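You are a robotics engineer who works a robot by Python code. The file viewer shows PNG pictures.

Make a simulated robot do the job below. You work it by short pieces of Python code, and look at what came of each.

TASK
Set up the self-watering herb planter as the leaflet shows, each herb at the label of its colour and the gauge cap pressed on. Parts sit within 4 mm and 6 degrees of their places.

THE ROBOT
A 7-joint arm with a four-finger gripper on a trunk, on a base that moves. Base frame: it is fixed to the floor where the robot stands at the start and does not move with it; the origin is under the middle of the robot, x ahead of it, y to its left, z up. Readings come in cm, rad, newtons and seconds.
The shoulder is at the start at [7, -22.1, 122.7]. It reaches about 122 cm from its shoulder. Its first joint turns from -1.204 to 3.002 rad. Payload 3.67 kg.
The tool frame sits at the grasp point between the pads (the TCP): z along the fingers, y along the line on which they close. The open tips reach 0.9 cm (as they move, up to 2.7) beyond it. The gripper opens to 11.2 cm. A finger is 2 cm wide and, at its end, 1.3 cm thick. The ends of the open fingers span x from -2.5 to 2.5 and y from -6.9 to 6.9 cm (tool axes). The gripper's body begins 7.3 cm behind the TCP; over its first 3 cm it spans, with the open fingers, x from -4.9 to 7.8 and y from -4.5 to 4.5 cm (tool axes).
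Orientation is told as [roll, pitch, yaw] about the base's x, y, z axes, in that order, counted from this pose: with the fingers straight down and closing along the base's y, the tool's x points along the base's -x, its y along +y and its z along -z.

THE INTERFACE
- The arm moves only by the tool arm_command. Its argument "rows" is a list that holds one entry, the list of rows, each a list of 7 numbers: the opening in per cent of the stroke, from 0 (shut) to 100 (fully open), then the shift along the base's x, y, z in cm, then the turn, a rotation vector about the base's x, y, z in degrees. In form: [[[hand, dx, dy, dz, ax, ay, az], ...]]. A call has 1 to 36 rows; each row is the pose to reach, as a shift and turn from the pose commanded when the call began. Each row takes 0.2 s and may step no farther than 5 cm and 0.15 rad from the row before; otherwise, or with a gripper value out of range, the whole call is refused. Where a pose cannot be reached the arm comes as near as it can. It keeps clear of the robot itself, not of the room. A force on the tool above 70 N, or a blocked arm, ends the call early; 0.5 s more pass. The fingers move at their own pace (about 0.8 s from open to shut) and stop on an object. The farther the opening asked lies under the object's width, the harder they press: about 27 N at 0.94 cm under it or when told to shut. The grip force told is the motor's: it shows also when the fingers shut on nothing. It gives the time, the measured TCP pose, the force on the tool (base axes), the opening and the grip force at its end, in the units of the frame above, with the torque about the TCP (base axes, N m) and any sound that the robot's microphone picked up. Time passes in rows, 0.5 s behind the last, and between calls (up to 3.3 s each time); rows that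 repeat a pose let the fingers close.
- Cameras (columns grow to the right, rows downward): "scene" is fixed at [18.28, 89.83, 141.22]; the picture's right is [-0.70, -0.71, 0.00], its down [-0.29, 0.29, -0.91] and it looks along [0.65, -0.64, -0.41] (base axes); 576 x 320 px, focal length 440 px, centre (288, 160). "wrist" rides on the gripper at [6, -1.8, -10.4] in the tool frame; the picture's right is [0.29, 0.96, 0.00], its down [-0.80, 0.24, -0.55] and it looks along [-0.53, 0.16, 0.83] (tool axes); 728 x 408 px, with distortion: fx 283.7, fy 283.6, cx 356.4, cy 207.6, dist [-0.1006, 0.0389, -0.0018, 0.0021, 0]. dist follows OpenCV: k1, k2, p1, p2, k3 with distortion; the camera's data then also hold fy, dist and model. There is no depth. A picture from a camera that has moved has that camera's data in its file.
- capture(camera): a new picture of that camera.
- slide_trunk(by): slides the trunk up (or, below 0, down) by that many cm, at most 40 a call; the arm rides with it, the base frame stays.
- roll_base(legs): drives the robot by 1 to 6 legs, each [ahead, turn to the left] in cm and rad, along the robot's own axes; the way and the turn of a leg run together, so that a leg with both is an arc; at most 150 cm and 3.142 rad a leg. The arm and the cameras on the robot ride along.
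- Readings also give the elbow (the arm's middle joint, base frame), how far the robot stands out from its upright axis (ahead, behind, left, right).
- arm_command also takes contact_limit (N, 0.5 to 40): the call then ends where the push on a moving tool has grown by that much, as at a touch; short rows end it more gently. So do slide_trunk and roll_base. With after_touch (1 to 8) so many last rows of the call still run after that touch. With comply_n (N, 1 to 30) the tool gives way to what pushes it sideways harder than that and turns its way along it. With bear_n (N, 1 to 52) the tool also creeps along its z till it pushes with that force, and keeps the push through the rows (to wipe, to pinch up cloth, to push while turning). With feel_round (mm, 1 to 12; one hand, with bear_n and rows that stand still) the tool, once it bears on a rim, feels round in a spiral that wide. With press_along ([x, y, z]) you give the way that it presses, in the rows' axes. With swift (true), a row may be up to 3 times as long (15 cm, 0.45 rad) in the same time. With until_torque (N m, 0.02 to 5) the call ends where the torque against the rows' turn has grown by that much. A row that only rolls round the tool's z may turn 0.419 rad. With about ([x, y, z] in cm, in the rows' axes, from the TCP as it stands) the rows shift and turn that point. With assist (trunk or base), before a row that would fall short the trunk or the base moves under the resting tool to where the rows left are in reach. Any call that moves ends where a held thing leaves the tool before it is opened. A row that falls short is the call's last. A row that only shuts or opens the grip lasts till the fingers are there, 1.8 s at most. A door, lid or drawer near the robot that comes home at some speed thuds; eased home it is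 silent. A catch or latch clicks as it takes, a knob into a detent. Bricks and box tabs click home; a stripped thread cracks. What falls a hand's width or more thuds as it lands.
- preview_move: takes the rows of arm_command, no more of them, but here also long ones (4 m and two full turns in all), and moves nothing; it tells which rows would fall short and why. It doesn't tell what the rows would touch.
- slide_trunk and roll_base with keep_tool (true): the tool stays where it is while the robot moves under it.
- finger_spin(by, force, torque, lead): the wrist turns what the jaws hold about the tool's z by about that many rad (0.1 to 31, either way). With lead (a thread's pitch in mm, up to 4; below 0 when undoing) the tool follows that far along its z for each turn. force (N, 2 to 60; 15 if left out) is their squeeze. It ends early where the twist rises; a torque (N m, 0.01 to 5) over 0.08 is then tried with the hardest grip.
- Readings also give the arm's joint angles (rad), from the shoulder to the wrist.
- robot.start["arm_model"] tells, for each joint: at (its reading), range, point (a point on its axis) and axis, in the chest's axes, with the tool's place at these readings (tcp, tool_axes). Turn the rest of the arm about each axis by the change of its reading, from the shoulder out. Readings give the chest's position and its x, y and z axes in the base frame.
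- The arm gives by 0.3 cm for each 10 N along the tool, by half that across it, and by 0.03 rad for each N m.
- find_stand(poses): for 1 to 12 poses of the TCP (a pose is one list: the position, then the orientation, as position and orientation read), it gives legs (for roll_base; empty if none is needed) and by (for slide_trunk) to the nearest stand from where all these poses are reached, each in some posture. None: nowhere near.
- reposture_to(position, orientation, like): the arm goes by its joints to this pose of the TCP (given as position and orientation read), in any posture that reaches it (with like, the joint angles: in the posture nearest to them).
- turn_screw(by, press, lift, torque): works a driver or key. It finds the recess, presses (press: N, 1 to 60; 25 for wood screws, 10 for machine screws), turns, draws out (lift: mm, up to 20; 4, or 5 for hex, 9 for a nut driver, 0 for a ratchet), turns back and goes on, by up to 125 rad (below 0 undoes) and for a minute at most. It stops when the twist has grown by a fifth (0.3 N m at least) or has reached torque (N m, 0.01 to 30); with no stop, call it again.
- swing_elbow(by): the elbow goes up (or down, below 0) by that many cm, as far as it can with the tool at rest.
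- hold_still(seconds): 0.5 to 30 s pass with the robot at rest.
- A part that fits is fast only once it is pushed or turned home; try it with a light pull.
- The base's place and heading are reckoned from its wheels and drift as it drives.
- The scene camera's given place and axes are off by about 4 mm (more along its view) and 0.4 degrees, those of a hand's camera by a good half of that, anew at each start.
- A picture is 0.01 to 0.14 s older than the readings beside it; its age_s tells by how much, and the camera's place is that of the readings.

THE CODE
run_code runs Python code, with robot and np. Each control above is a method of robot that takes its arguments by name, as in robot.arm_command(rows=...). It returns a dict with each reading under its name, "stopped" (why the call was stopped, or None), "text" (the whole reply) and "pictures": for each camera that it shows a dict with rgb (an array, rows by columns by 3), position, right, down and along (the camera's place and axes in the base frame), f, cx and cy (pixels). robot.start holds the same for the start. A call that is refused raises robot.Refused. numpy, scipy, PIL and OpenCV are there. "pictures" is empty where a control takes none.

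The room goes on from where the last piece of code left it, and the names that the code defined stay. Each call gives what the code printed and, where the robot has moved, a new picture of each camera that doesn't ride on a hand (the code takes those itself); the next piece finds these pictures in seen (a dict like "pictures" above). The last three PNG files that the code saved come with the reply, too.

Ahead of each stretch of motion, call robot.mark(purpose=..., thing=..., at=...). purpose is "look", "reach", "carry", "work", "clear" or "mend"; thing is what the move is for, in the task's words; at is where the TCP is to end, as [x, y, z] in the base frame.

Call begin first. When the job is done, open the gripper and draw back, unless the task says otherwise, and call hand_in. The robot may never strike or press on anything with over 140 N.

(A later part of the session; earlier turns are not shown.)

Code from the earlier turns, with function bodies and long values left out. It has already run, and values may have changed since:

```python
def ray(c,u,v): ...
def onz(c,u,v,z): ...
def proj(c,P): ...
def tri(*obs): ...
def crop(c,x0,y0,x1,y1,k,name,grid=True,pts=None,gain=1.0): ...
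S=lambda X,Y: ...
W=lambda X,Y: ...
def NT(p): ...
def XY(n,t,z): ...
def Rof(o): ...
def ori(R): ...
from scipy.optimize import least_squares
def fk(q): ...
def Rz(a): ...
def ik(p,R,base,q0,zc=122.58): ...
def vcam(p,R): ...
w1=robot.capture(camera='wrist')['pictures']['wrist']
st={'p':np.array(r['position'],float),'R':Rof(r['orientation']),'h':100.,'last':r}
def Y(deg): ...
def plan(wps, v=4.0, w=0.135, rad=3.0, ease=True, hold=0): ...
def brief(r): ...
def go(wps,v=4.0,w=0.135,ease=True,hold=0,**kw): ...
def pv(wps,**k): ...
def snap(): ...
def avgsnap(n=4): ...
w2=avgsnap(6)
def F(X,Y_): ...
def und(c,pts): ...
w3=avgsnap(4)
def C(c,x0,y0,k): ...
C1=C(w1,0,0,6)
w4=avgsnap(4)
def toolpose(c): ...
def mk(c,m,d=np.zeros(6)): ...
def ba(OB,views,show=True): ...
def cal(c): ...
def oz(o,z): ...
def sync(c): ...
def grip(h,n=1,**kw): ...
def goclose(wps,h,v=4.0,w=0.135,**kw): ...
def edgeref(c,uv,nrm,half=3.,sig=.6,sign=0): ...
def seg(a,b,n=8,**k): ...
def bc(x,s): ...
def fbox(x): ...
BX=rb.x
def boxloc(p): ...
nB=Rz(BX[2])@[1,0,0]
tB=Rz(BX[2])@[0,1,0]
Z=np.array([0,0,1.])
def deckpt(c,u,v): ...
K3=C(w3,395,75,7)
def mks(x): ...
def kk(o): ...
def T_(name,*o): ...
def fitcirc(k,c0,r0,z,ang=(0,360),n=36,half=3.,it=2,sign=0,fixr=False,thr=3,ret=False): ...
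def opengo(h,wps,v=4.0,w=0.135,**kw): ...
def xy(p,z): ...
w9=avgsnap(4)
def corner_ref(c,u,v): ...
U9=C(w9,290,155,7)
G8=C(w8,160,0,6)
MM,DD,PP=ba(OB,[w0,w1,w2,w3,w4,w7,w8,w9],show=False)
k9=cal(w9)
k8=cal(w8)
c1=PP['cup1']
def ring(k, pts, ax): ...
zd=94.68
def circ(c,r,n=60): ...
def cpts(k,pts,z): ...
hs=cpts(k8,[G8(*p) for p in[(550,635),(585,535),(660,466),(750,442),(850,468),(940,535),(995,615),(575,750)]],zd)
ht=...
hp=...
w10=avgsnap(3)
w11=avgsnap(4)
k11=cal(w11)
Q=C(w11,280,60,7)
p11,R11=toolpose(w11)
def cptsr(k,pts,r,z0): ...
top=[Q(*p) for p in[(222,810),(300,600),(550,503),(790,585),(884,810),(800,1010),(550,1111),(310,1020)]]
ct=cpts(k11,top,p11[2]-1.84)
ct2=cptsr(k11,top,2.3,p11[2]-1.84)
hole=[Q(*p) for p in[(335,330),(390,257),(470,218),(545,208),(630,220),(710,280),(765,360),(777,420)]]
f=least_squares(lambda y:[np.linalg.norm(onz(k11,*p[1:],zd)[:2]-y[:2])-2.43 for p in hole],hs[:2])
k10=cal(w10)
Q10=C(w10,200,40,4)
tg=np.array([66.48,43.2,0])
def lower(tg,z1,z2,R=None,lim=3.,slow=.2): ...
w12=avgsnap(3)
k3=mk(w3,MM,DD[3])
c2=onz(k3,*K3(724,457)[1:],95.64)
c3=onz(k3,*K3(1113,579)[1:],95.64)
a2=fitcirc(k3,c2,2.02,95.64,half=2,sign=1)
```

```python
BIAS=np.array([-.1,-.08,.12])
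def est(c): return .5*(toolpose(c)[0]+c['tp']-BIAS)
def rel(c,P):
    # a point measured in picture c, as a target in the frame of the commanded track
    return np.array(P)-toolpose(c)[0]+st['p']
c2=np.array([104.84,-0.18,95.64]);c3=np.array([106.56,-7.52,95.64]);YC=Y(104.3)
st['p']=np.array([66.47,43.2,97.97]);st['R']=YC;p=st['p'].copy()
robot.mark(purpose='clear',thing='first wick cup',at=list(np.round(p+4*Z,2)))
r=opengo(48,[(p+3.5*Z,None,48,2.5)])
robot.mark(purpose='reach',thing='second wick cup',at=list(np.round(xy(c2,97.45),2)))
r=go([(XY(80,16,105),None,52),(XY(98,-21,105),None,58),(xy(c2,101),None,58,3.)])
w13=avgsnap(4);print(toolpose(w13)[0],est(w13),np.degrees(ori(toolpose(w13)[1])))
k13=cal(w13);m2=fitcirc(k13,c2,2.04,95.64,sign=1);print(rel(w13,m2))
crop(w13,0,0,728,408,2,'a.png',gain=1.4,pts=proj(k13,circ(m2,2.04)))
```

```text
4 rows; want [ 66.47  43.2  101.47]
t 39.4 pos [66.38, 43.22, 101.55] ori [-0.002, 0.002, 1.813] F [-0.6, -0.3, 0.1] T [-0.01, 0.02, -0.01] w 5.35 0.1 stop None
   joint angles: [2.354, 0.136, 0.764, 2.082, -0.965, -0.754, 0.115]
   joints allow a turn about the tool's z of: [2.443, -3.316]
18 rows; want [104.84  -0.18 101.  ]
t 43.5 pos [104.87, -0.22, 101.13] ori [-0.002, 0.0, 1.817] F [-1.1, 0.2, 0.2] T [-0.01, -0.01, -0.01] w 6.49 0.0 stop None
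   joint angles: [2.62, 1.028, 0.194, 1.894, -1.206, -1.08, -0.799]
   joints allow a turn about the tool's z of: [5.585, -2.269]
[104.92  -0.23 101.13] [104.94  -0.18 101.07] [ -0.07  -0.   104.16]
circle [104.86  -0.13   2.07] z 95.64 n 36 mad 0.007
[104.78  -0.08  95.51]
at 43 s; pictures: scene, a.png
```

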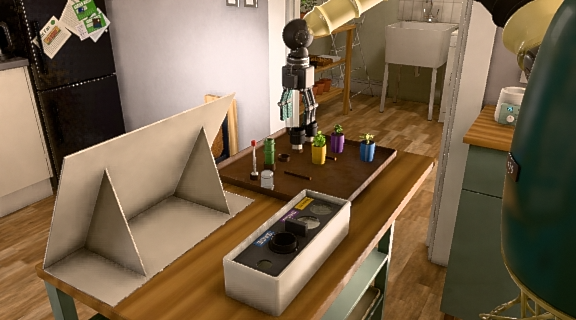

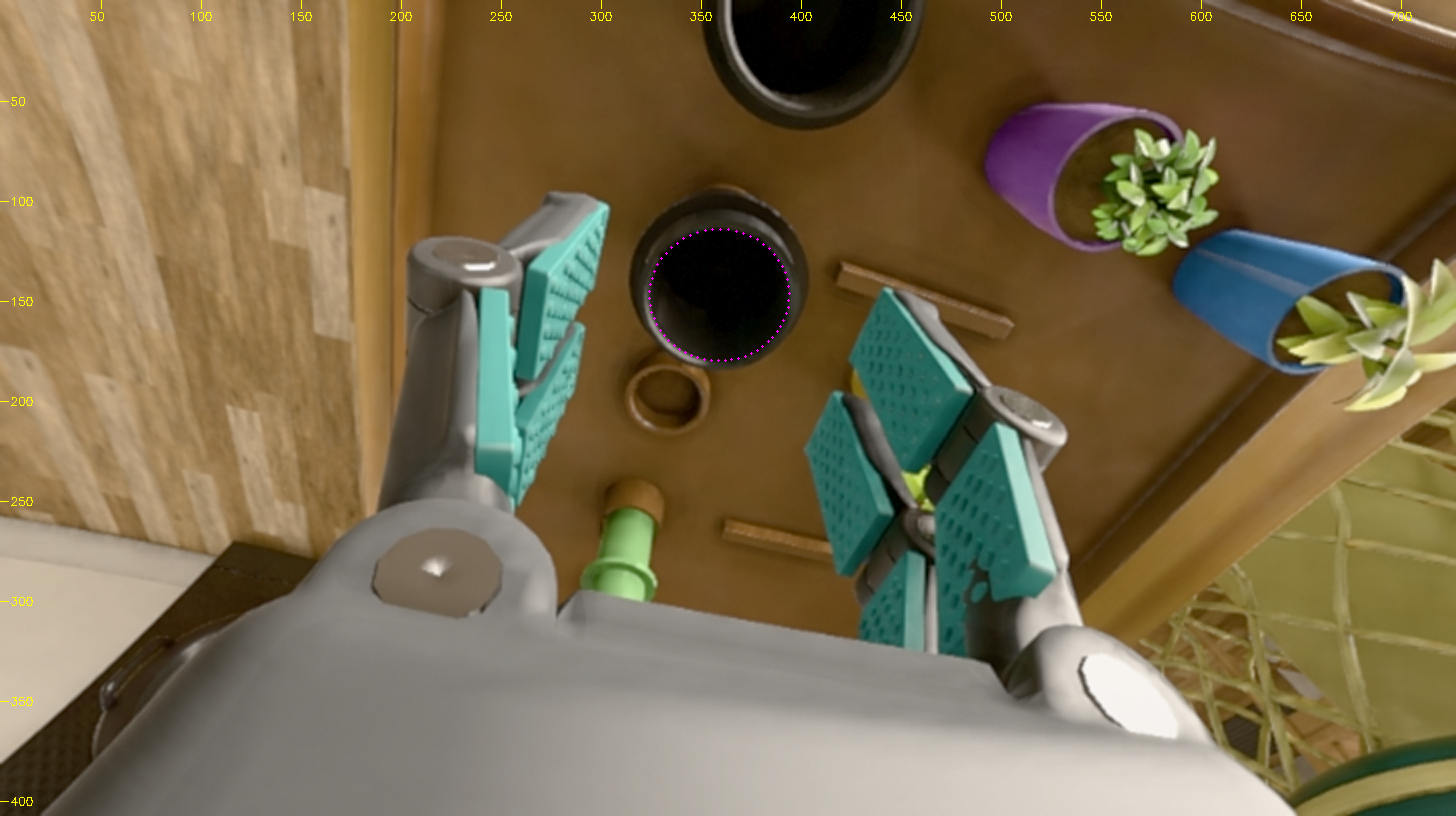

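```python
tg=np.array([104.80,-0.14,0])
r=go([(xy(tg,99),None,55),(xy(tg,97.4),None,54,1.5)],v=2.)
if not r['stopped'] and abs(r['ft_force'][2])<3:
    r=grip(32)
    if 4.3<r['gripper_width']<4.6:
        p=st['p'].copy();ht2=ht+np.array([.06,-.13,0])
        robot.mark(purpose='carry',thing='second wick cup',at=list(np.round(xy(ht2,97.9),2)))
        r=go([(p+2.5*Z,None,None,1.6),(p+9.5*Z,None,None,3.),(XY(94,-18,108.5),None),(xy(ht2-3*tB+2*nB,108),None),(xy(ht2,104.6),None,None,2.5)])
w14=avgsnap(4);k14=cal(w14);p14=toolpose(w14)[0];print(p14,est(w14),np.degrees(ori(toolpose(w14)[1])))
crop(w14,280,60,450,230,7,'a.png',gain=1.8,pts=proj(k14,circ(ht,2.43)))
```

```text
4 rows; want [104.8   -0.14  97.4 ]
t 44.6 pos [104.79, -0.08, 97.51] ori [0.001, -0.001, 1.817] F [0.3, -0.3, -0.2] T [-0.04, 0.03, 0.0] w 6.08 0.0 stop None
   joint angles: [2.553, 1.026, 0.197, 1.892, -1.232, -1.023, -0.785]
   joints allow a turn about the tool's z of: [5.585, -2.269]
t 45.2 pos [104.75, -0.1, 97.55] ori [0.002, -0.002, 1.818] F [-0.4, -0.3, 6.2] T [-0.03, 0.11, 0.05] w 4.49 20.7 stop None
   mean force: [-0.26, -0.27, 2.82]
   joint angles: [2.555, 1.025, 0.197, 1.892, -1.23, -1.025, -0.787]
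   joints allow a turn about the tool's z of: [5.585, -2.269]
20 rows; want [ 68.67  34.42 104.6 ]
t 49.7 pos [68.7, 34.36, 104.68] ori [0.002, -0.002, 1.818] F [0.0, 0.2, -0.4] T [-0.02, -0.02, 0.01] w 4.49 21.3 stop None
   joint angles: [2.464, 0.295, 0.693, 2.232, -0.984, -0.757, 0.054]
   joints allow a turn about the tool's z of: [3.142, -3.316]
[ 68.76  34.51 104.47] [ 68.78  34.48 104.51] [  0.18  -0.12 104.14]
at 50 s; pictures: scene, a.png
```

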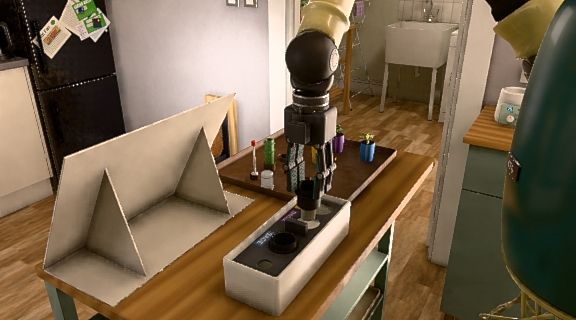

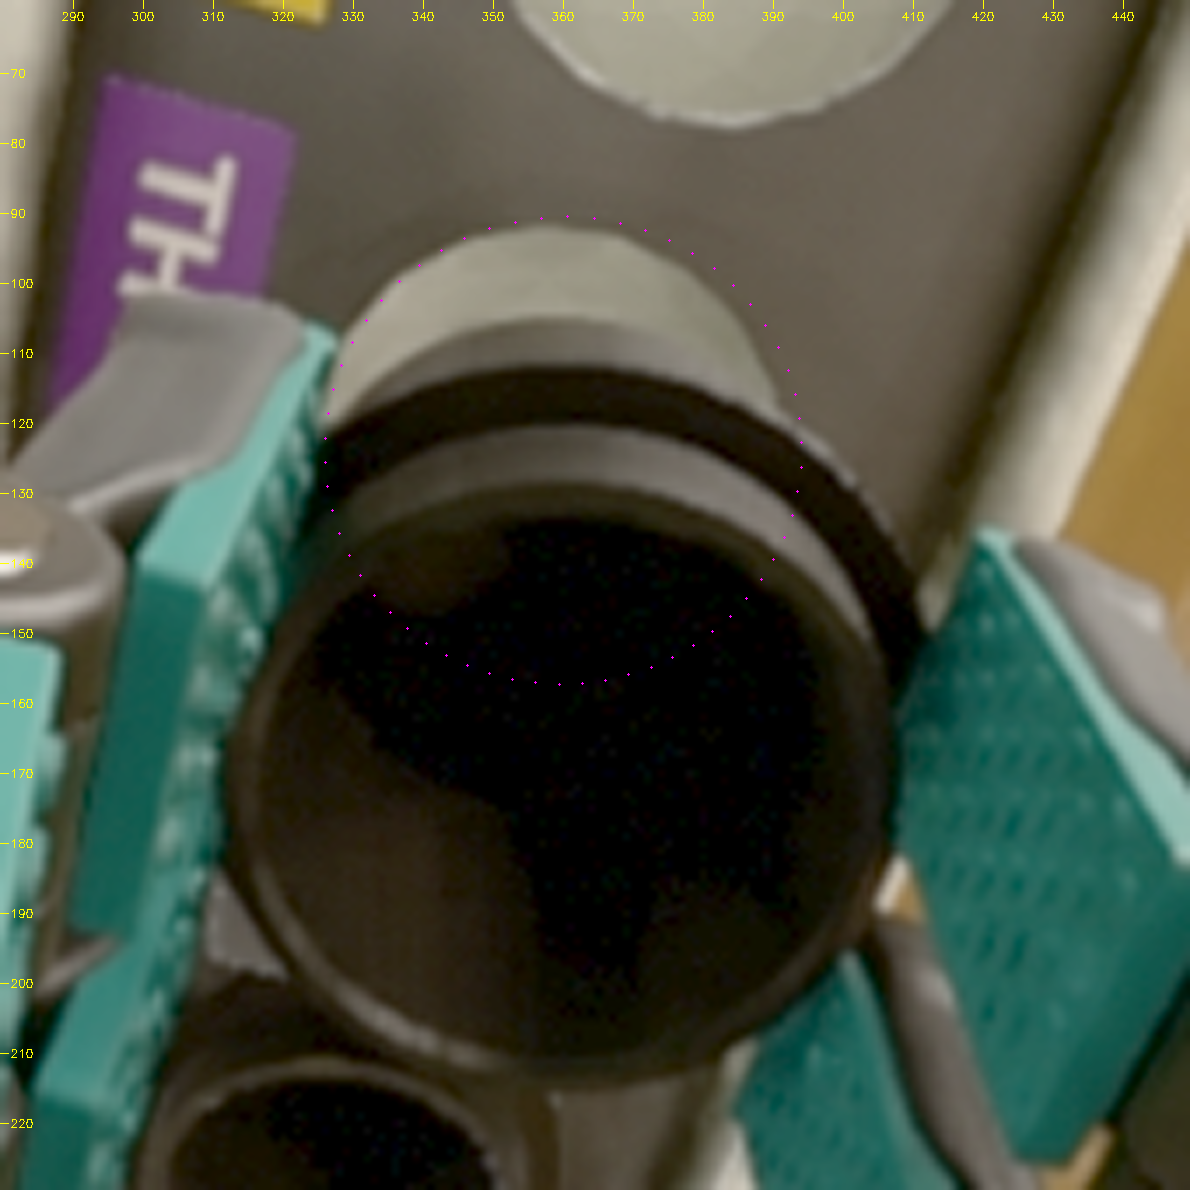

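```python
def holefit(c,h,r0=2.43,ang=(200,370),z=None):
    k=cal(c);z=(94.78 if z is None else z)+toolpose(c)[0][2]-est(c)[2]
    return fitcirc(k,h,r0,z,ang=ang,half=4,sign=-1,fixr=True,it=3)
def cupfit(c):
    k=cal(c);p=toolpose(c)[0];return fitcirc(k,p-1.84*Z,2.3,p[2]-1.84,ang=(235,335),half=4,sign=1,fixr=True,it=3)
def cupcheck(c,h):
    p=toolpose(c)[0];a=cupfit(c);b=holefit(c,h,ang=(225,350));print('cup-tcp',Rz(-BX[2])@(a-p),'hole-cup',Rz(-BX[2])@(b-a));return a,b
cupcheck(w11,hs);a,b=cupcheck(w14,ht)
Q=C(w14,280,60,7);cpts(k14,[Q(*p) for p in[(224,790),(300,580),(555,481),(795,560),(897,780),(800,1000),(560,1089),(310,995)]],p14[2]-1.84)
```

```text
circle [66.34 43.31  2.3 ] z 102.9 n 35 mad 0.004
circle [66.45 43.32  2.43] z 94.82 n 36 mad 0.007
cup-tcp [ 0.02  0.13 -1.84] hole-cup [ 0.11 -0.02 -8.07]
circle [68.76 34.49  2.3 ] z 102.63 n 32 mad 0.004
circle [68.71 34.73  2.43] z 94.73 n 36 mad 0.007
cup-tcp [-0.01 -0.02 -1.84] hole-cup [ 0.01  0.25 -7.89]
[68.77 34.48  2.3 ] [ -0.57  -4.69 102.63] [-0.04  0.03 -0.01  0.01 -0.02  0.01  0.    0.01]
at 50 s; pictures: none, as the robot has not moved
```

```python
tg=st['p']+0.01*nB+0.24*tB
r=lower(tg,98.5,97.3)
w15=avgsnap(3);print(toolpose(w15)[0],est(w15))
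crop(w15,200,0,540,300,4,'a.png',gain=1.6)
```

```text
20 rows; want [68.62 34.66 97.3 ]
t 53.6 pos [68.57, 34.48, 98.18] ori [0.002, -0.004, 1.818] F [-0.2, 0.0, 0.2] T [0.02, 0.03, 0.03] w 4.49 20.6 stop stopped in row 17: the force on the tool changed by as much as was asked; the commanded pose now lies on the row's line, as far along as the tool got
   joint angles: [2.384, 0.215, 0.625, 2.232, -1.089, -0.634, 0.136]
   joints allow a turn about the tool's z of: [2.967, -3.316]
   stopped in row 17: the force on the tool changed by as much as was asked; the commanded pose now lies on the row's line, as far along as the tool got
[68.62 34.51 98.  ] [68.64 34.54 98.03]
at 54 s; pictures: scene, a.png
```

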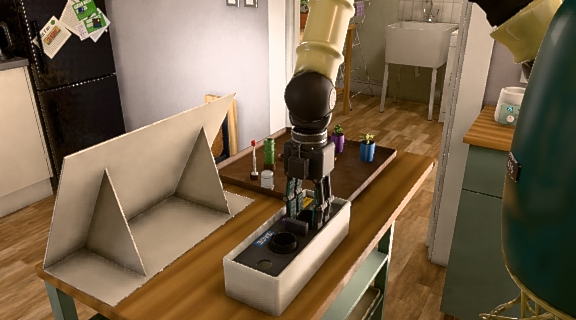

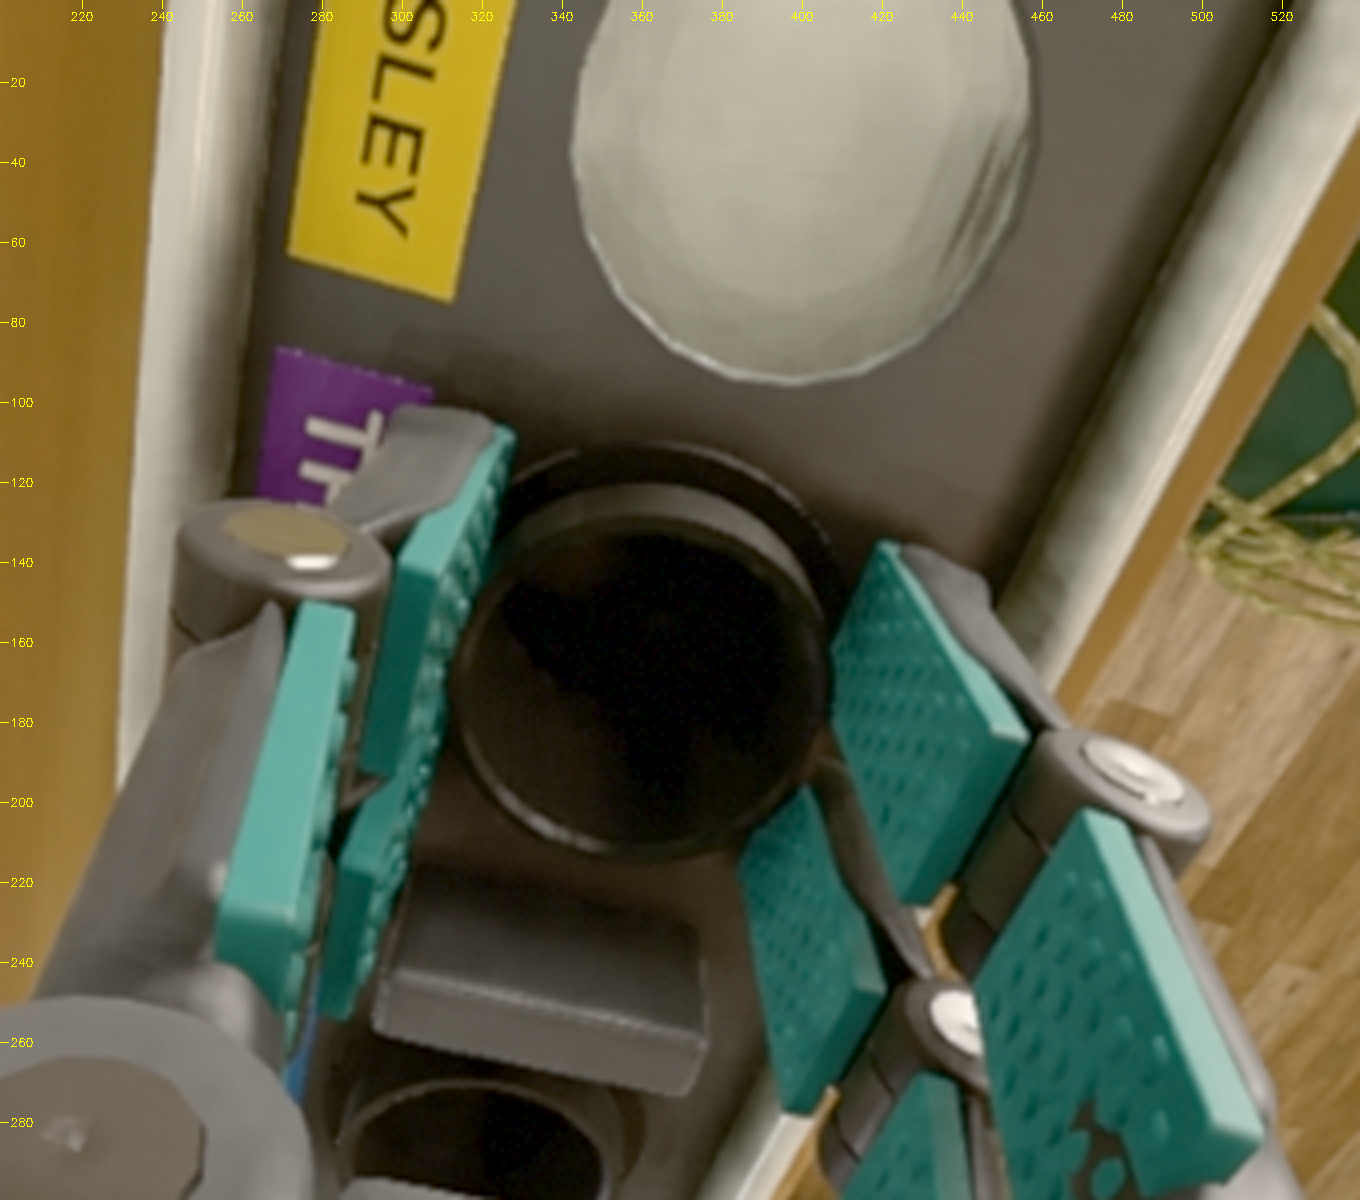

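```python
crop(w13,480,40,728,215,5,'a.png',gain=1.3)
crop(w9,445,65,565,165,9,'b.png',gain=1.2)
crop(w4,525,135,665,250,8,'c.png',gain=1.3)
```

```text
at 54 s; pictures: a.png, b.png, c.png
```

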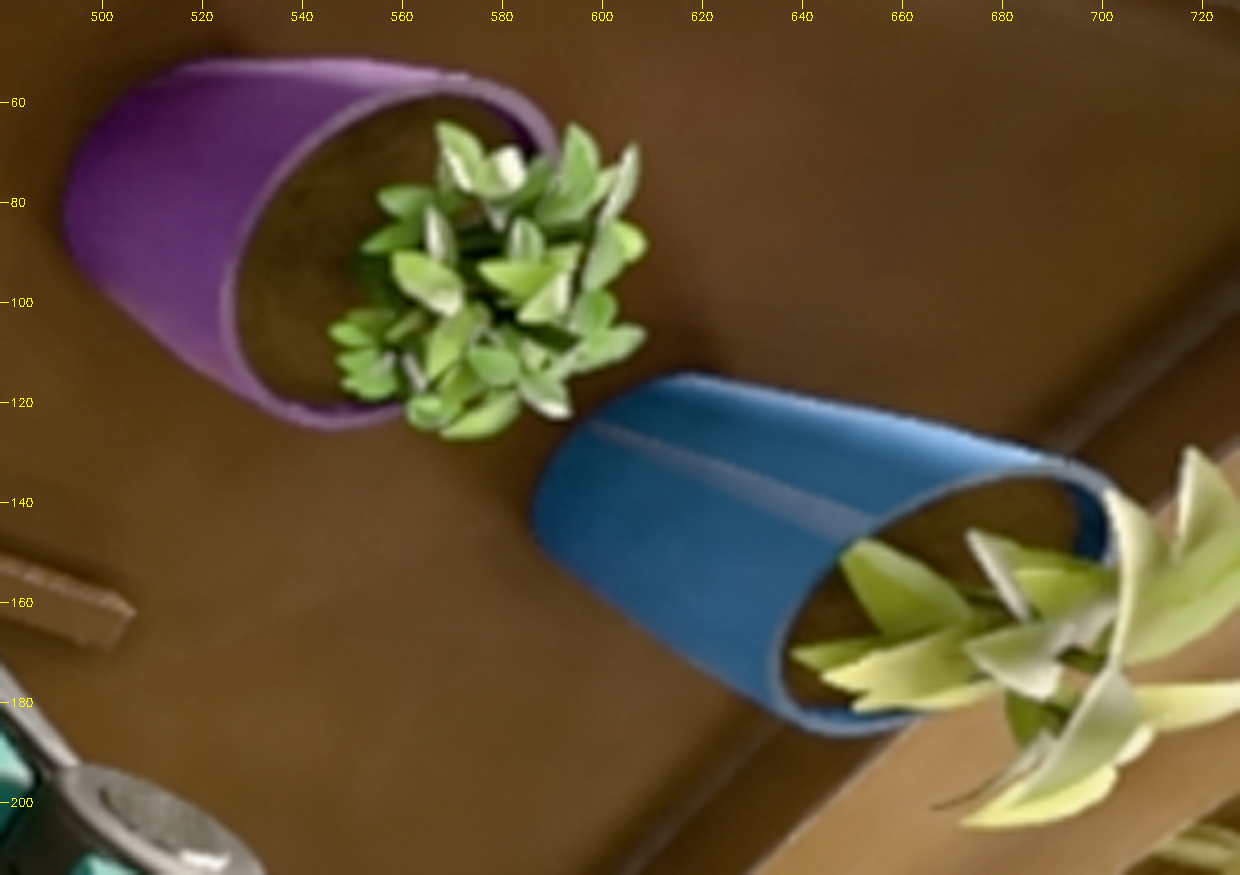

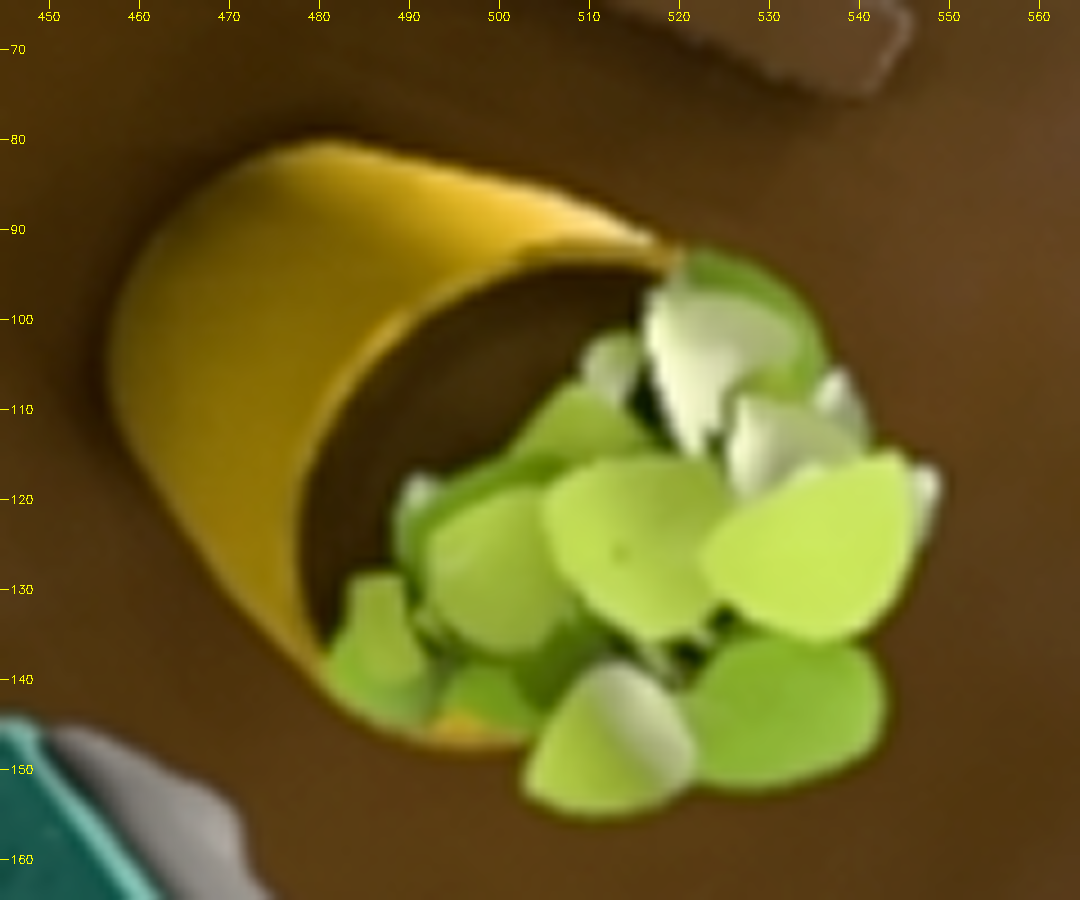

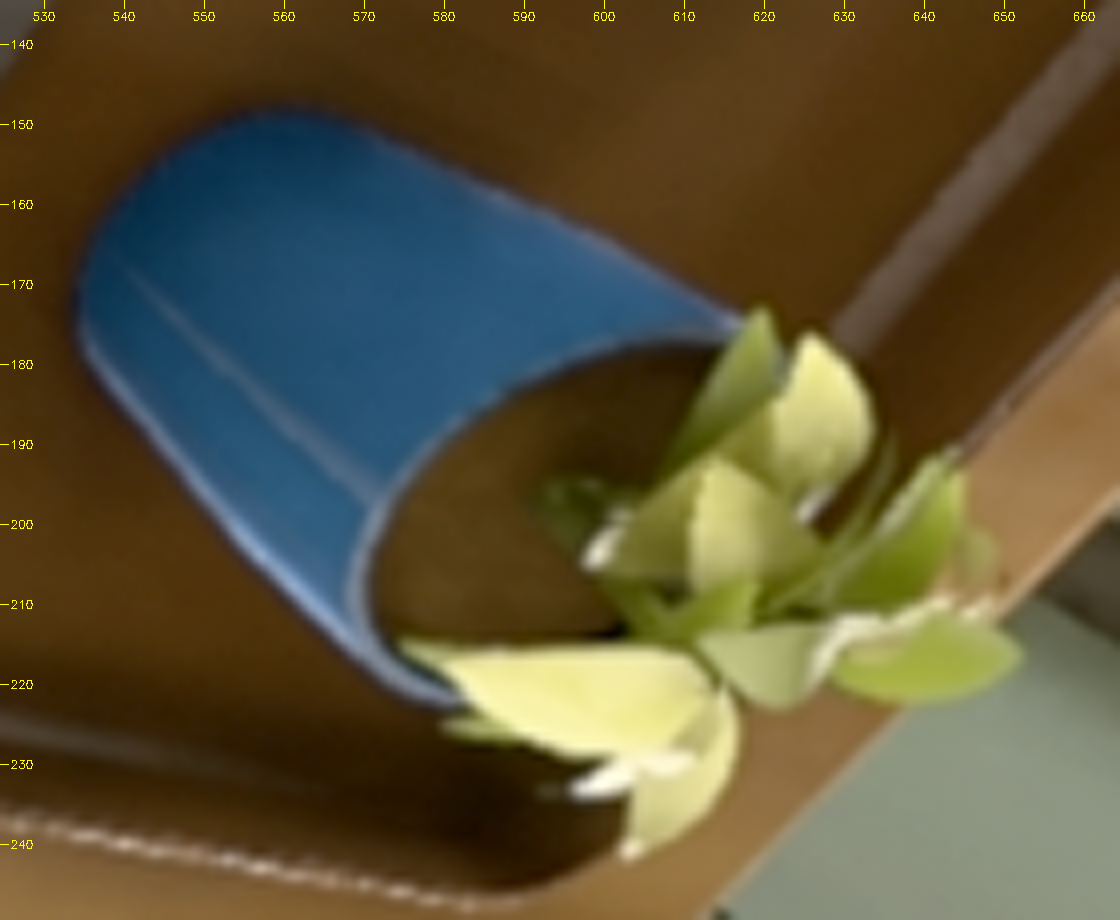

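```python
V13=C(w13,480,40,5);V9=C(w9,445,65,9);V4=C(w4,525,135,8)
def multi(obs,x0):
    f=least_squares(lambda y:[np.linalg.norm(onz(cal(p[0]),*p[1:],y[2])[:2]-y[:2])-y[3] for p in obs],x0);print(f.x,NT(f.x[:3]),f.fun);return f.x
bl=multi([V13(*p) for p in[(768,670),(800,585),(880,515),(1000,462),(1080,462),(1118,520),(840,738),(790,720)]]+[V4(*p) for p in[(347,600),(375,500),(460,410),(580,345),(690,328),(375,675),(440,705)]],[85.9,-9.2,93.9,2])
zh=bl[2]
pu=cpts(k13,[V13(*p) for p in[(218,310),(245,215),(320,120),(440,75),(520,90),(558,150),(250,395),(330,432),(395,422)]],zh);print(NT(pu))
ye=cpts(k9,[V9(*p) for p in[(292,540),(320,400),(400,305),(520,250),(640,238),(325,690),(440,748),(510,750)]],zh);print(NT(ye))
print('bottoms');cpts(k13,[V13(*p) for p in[(63,210),(85,135),(150,80),(80,265)]],88.55);cpts(k9,[V9(*p) for p in[(107,360),(140,255),(230,170),(310,142),(125,440)]],88.55);cpts(cal(w4),[V4(*p) for p in[(76,300),(110,205),(200,125),(300,103),(90,360)]],88.55)
```

```text
[86.03 -9.81 94.07  2.  ] [ 80.6 -31.6  94.1] [-0.1  -0.05 -0.05  0.04  0.06 -0.01  0.07 -0.04 -0.02  0.06  0.06  0.05 -0.   -0.03 -0.06]
[96.3  -8.8   2.02] [ 15.41 -53.44  94.07] [-0.01 -0.02  0.05  0.    0.02 -0.05 -0.03  0.01  0.03]
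[ 90.8 -33.2  94.1]
[94.73  1.39  2.01] [ 16.4  -43.18  94.07] [-0.09  0.05  0.06 -0.02 -0.02  0.02  0.    0.01]
[ 91.9 -23.   94.1]
bottoms
[96.4  -8.75  1.59] [ 15.52 -53.42  88.55] [-0.01  0.01 -0.    0.  ]
[94.66  1.41  1.76] [ 16.34 -43.14  88.55] [ 0.01  0.   -0.01  0.01 -0.01]
[86.1  -9.9   1.76] [  5.26 -51.99  88.55] [-0.02 -0.01  0.03 -0.02  0.02]
at 54 s; pictures: none, as the robot has not moved
```

```python
st['p']=np.array([68.63,34.62,98.03]);st['R']=YC;p=st['p'].copy()
robot.mark(purpose='clear',thing='second wick cup',at=list(np.round(p+4*Z,2)))
r=opengo(48,[(p+3.5*Z,None,48,2.5)])
robot.mark(purpose='reach',thing='third wick cup',at=list(np.round(xy(c3,97.45),2)))
r=go([(XY(80,8,105),None,52),(XY(97.5,-28.5,105),None,58),(xy(c3,101),None,58,3.)])
w16=avgsnap(4);print(toolpose(w16)[0],est(w16),np.degrees(ori(toolpose(w16)[1])))
k16=cal(w16);m3=fitcirc(k16,c3,2.04,95.64+toolpose(w16)[0][2]-est(w16)[2],sign=1);print(rel(w16,m3))
crop(w16,0,0,728,408,2,'a.png',gain=1.4,pts=proj(k16,circ(m3,2.04)))
```

```text
4 rows; want [ 68.63  34.62 101.53]
t 55.0 pos [68.55, 34.71, 101.59] ori [0.002, -0.004, 1.818] F [0.0, -0.3, -0.4] T [-0.01, 0.01, -0.01] w 5.36 0.0 stop None
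   joint angles: [2.431, 0.253, 0.661, 2.232, -1.025, -0.695, 0.087]
   joints allow a turn about the tool's z of: [3.142, -3.316]
17 rows; want [106.56  -7.52 101.  ]
t 59.3 pos [106.62, -7.53, 101.03] ori [-0.001, 0.0, 1.817] F [-0.2, 0.0, 0.5] T [0.0, 0.02, -0.04] w 6.45 0.1 stop None
   joint angles: [2.768, 1.1, 0.035, 1.862, -1.223, -1.112, -0.918]
   joints allow a turn about the tool's z of: [5.76, -2.094]
[106.58  -7.65 100.93] [106.65  -7.55 100.92] [ -0.08   0.13 104.19]
circle [106.59  -7.57   2.04] z 95.65 n 36 mad 0.008
[106.56  -7.44  95.72]
at 59 s; pictures: scene, a.png
```

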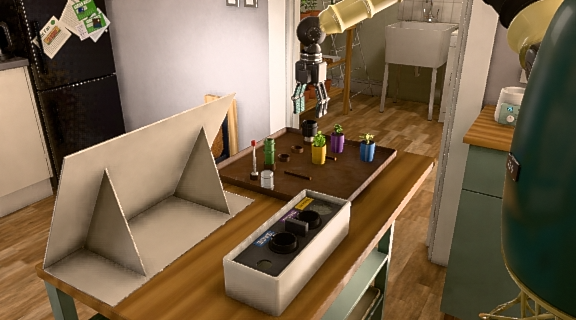

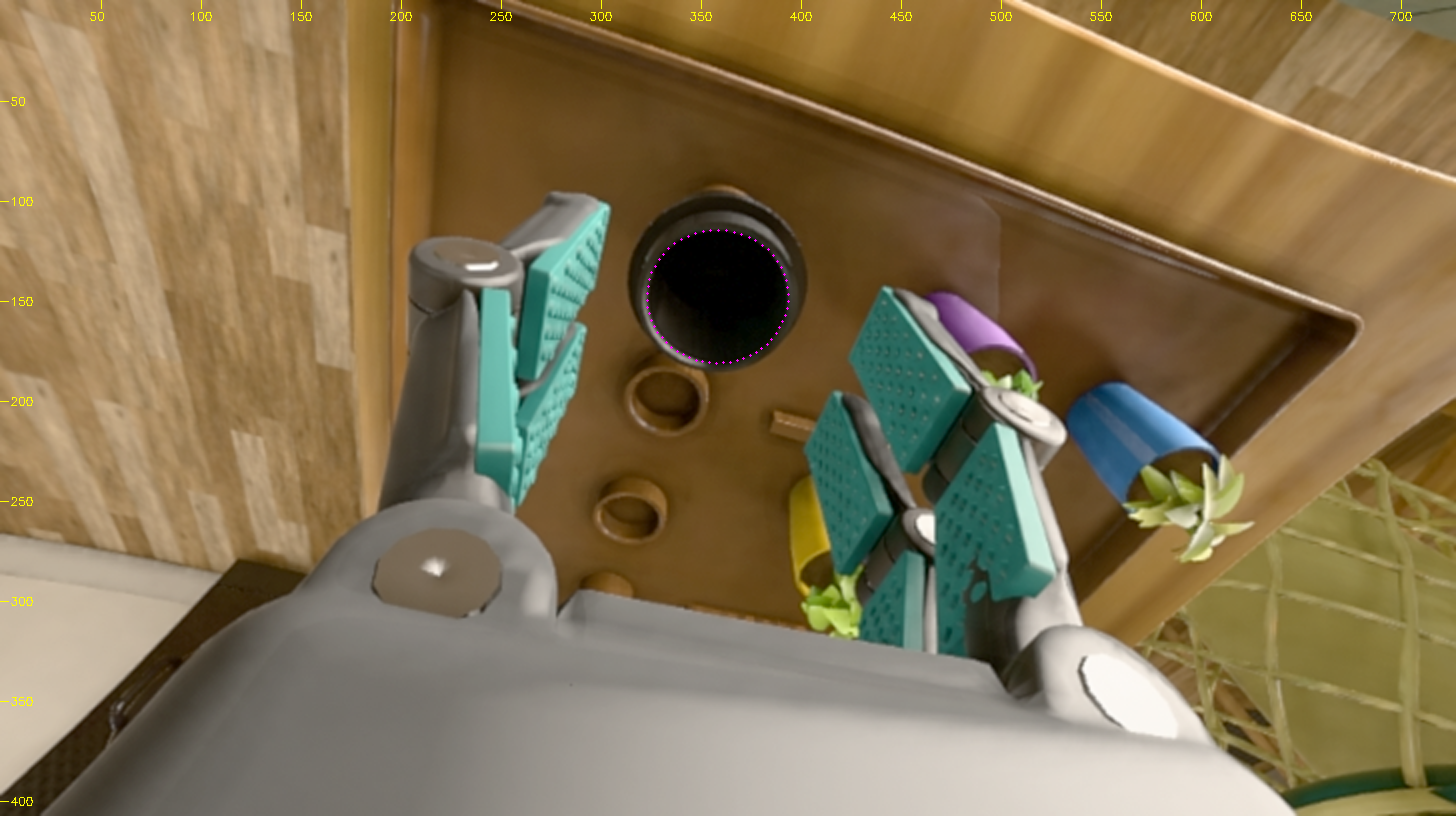

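```python
tg=np.array([106.56,-7.49,0])
r=go([(xy(tg,99),None,55),(xy(tg,97.5),None,54,1.5)],v=2.)
if not r['stopped'] and abs(r['ft_force'][2])<3:
    r=grip(32)
    if 4.3<r['gripper_width']<4.6:
        p=st['p'].copy()
        robot.mark(purpose='carry',thing='third wick cup',at=list(np.round(xy(hp,97.95),2)))
        r=go([(p+2.5*Z,None,None,1.6),(p+10*Z,None,None,3.),(XY(96,-25,109.5),None),(xy(hp-4*tB+2*nB,108),None),(xy(hp,104.6),None,None,2.5)])
w17=avgsnap(4);k17=cal(w17);print(toolpose(w17)[0],est(w17),np.degrees(ori(toolpose(w17)[1])))
a,b=cupcheck(w17,hp)
crop(w17,280,60,450,230,7,'a.png',gain=1.8,pts=np.r_[proj(k17,circ(b,2.43)),proj(k17,circ(a,2.3))])
```

```text
4 rows; want [106.56  -7.49  97.5 ]
t 60.5 pos [106.46, -7.54, 97.62] ori [0.001, -0.002, 1.817] F [-0.3, -0.2, 0.1] T [-0.02, -0.01, 0.0] w 6.12 0.1 stop None
   joint angles: [2.7, 1.098, 0.04, 1.861, -1.241, -1.052, -0.908]
   joints allow a turn about the tool's z of: [5.76, -2.094]
t 61.3 pos [106.45, -7.51, 97.57] ori [0.002, -0.001, 1.819] F [0.2, 0.5, -0.1] T [-0.02, -0.01, 0.02] w 4.48 20.8 stop None
   mean force: [0.1, -0.02, 0.0]
   joint angles: [2.698, 1.098, 0.04, 1.861, -1.239, -1.051, -0.909]
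   joints allow a turn about the tool's z of: [5.76, -2.094]
20 rows; want [ 70.07  28.71 104.6 ]
t 66.3 pos [70.06, 28.75, 104.69] ori [0.002, -0.001, 1.819] F [0.1, 0.0, -0.8] T [0.0, -0.02, 0.01] w 4.48 20.8 stop None
   joint angles: [2.534, 0.36, 0.599, 2.318, -1.004, -0.726, 0.007]
   joints allow a turn about the tool's z of: [3.491, -3.142]
[ 70.1   28.83 104.56] [ 70.13  28.83 104.57] [  0.02   0.07 104.13]
circle [70.11 28.8   2.3 ] z 102.72 n 32 mad 0.004
circle [70.22 28.82  2.43] z 94.78 n 36 mad 0.007
cup-tcp [ 0.   -0.02 -1.84] hole-cup [ 0.11 -0.01 -7.95]
at 66 s; pictures: scene, a.png
```

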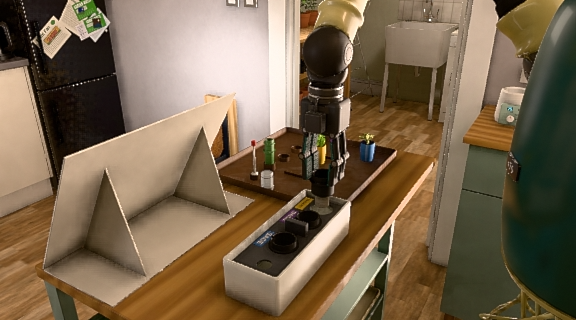

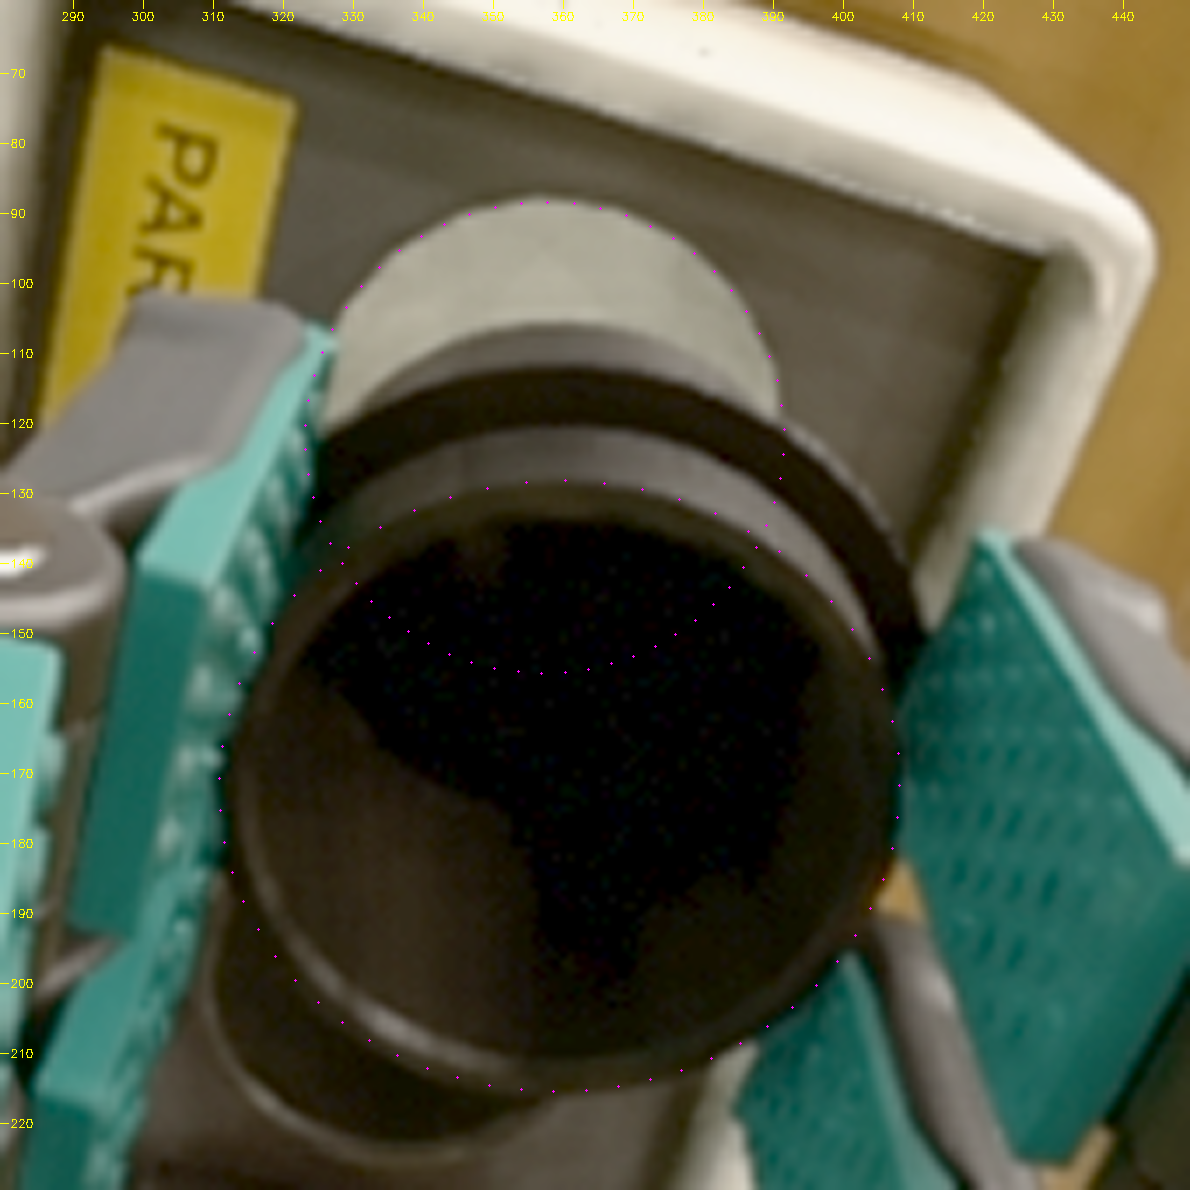

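```python
tg=st['p']+0.09*nB-0.01*tB;tg3=tg.copy()
r=lower(tg,98.5,97.3)
w18=avgsnap(3);print(toolpose(w18)[0],est(w18))
crop(w18,200,0,540,300,3,'a.png',gain=1.6)
tb=PP['tube'].copy();print(tb)
k9=mk(w9,MM,DD[7]);k1=mk(w1,MM,DD[1]);k2=mk(w2,MM,DD[2])
def ringm(obs,ax,z0):
    f=least_squares(lambda x:[np.linalg.norm(onz(k,*p[1:],x[1])[:2]-ax[:2])-x[0] for k,p in obs],[1.3,z0]);return f.x,f.fun
print('top inner',ringm([(k9,U9(*p)) for p in[(170,565),(250,507),(357,585),(320,530),(200,520)]],tb,97.3))
print('top outer',ringm([(k9,U9(*p)) for p in[(142,585),(260,673),(370,600),(180,648),(335,650)]],tb,97.3))
print('upper ring',ringm([(k9,U9(*p)) for p in[(120,520),(255,422),(408,530),(170,450),(350,455)]]+[(k1,C1(*p)) for p in[(90,303),(230,500),(268,450)]],tb,96.3))
print('upper foot',ringm([(k9,U9(*p)) for p in[(255,445),(190,462),(330,465),(372,520)]],tb,96.3))
print('lower ring',ringm([(k9,U9(*p)) for p in[(135,400),(275,290),(428,400),(180,320),(380,320)]]+[(k1,C1(*p)) for p in[(225,292),(350,495),(395,440)]],tb,94))
print('lower foot',ringm([(k9,U9(*p)) for p in[(275,327),(210,345),(345,348),(386,410)]],tb,94))
print('socket',ringm([(k9,U9(*p)) for p in[(310,155),(240,175),(380,180),(405,240),(207,240)]],tb,90.3))
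crop(w10,285,205,365,305,11,'b.png',gain=1.2)
```

```text
20 rows; want [70.16 28.72 97.3 ]
t 70.4 pos [70.07, 28.71, 98.09] ori [0.002, -0.001, 1.819] F [-0.2, -0.4, 0.4] T [-0.01, -0.05, 0.01] w 4.48 21.7 stop stopped in row 18: the force on the tool changed by as much as was asked; the commanded pose now lies on the row's line, as far along as the tool got
   joint angles: [2.445, 0.272, 0.524, 2.32, -1.129, -0.585, 0.103]
   joints allow a turn about the tool's z of: [3.491, -3.316]
   stopped in row 18: the force on the tool changed by as much as was asked; the commanded pose now lies on the row's line, as far along as the tool got
[70.19 28.7  98.07] [70.18 28.75 98.02]
[101.4   14.38  97.27]
top inner (array([ 0.97, 97.46]), array([-0.04,  0.01,  0.04, -0.02,  0.01]))
top outer (array([ 1.17, 97.58]), array([ 0.03, -0.  , -0.01,  0.03, -0.04]))
upper ring (array([ 1.52, 96.54]), array([ 0.07, -0.14,  0.  , -0.12, -0.18, -0.02,  0.12,  0.28]))
upper foot (array([ 1.17, 96.65]), array([-0.01,  0.03, -0.01, -0.01]))
lower ring (array([ 1.7, 94.2]), array([ 0.06, -0.16, -0.01, -0.09, -0.08, -0.05,  0.11,  0.22]))
lower foot (array([ 1.21, 94.46]), array([-0.  ,  0.02, -0.01, -0.01]))
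socket (array([ 1.32, 90.48]), array([-0.02, -0.01,  0.04, -0.02,  0.01]))
at 70 s; pictures: scene, a.png, b.png
```

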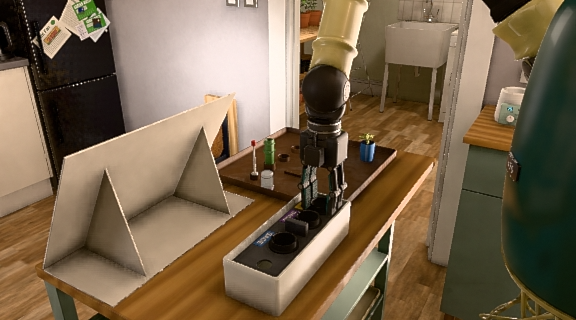

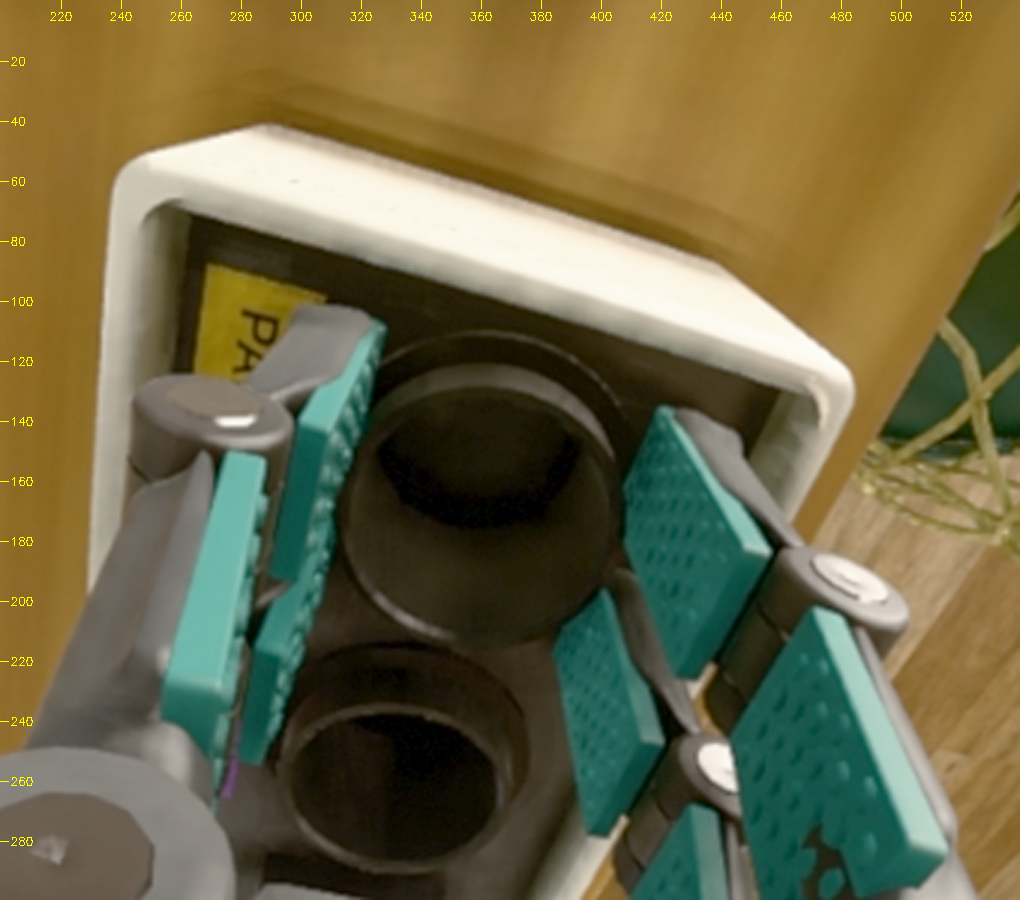

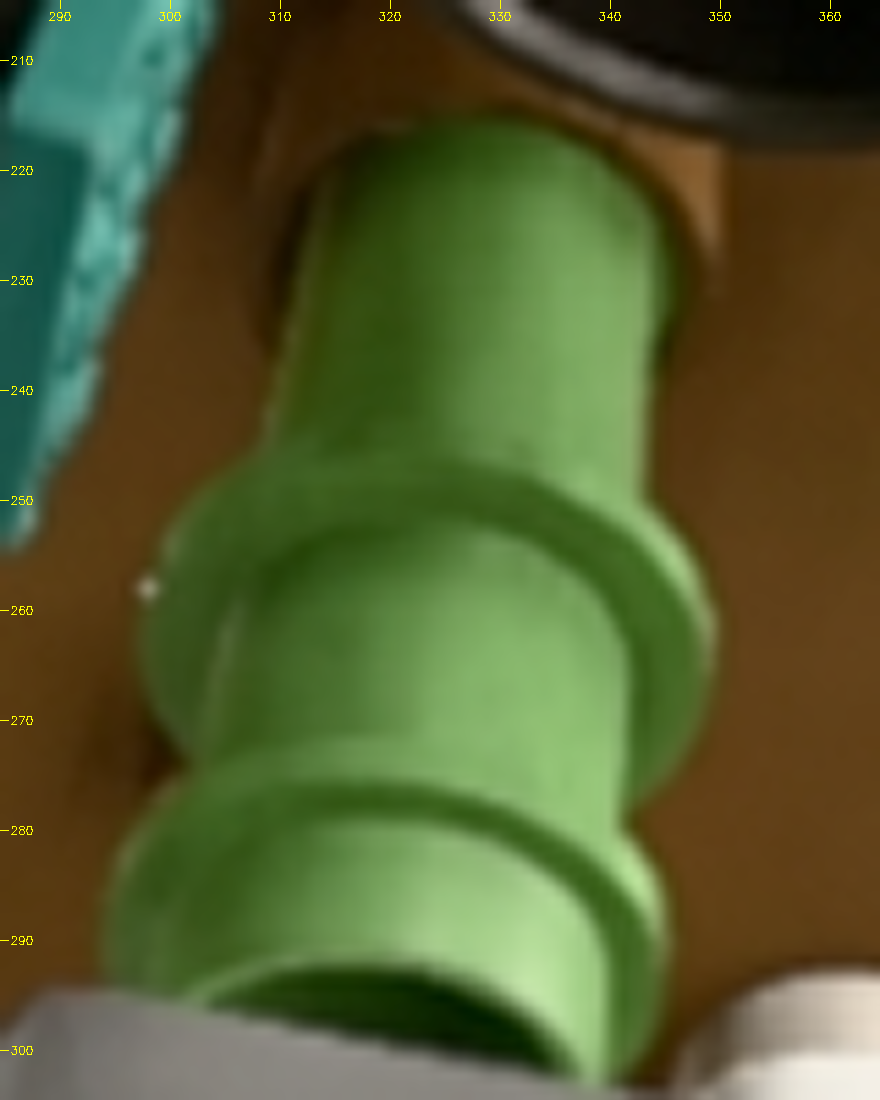

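```python
st['p']=xy(tg3,98.02);st['R']=YC;p=st['p'].copy()
robot.mark(purpose='clear',thing='third wick cup',at=list(np.round(p+4*Z,2)))
r=opengo(48,[(p+3.5*Z,None,48,2.5)])
robot.mark(purpose='reach',thing='gauge tube',at=list(np.round(xy(tb,99.35),2)))
r=go([(XY(81,3,105),None,45),(XY(97,-10.5,106),None,40),(xy(tb,103),None,40,3.)])
w19=avgsnap(4);print(toolpose(w19)[0],est(w19),np.degrees(ori(toolpose(w19)[1])))
k19=cal(w19)
crop(w19,0,0,728,408,2,'a.png',gain=1.2)
crop(w19,300,90,420,260,7,'b.png',gain=1.2)
```

```text
4 rows; want [ 70.16  28.72 101.52]
t 71.9 pos [70.04, 28.74, 101.49] ori [0.002, -0.001, 1.819] F [-0.5, 0.5, -0.3] T [0.03, 0.03, -0.02] w 5.34 0.0 stop None
   joint angles: [2.498, 0.318, 0.56, 2.32, -1.054, -0.654, 0.044]
   joints allow a turn about the tool's z of: [3.491, -3.142]
12 rows; want [101.4   14.38 103.  ]
t 74.9 pos [101.43, 14.32, 103.07] ori [-0.001, -0.006, 1.82] F [-0.7, 0.1, -0.3] T [-0.02, -0.02, 0.0] w 4.54 0.0 stop None
   joint angles: [2.471, 0.757, 0.34, 1.894, -1.044, -0.967, -0.658]
   joints allow a turn about the tool's z of: [5.061, -2.443]
[101.52  14.35 102.83] [101.53  14.38 102.89] [  0.06  -0.18 104.23]
at 75 s; pictures: scene, a.png, b.png
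```

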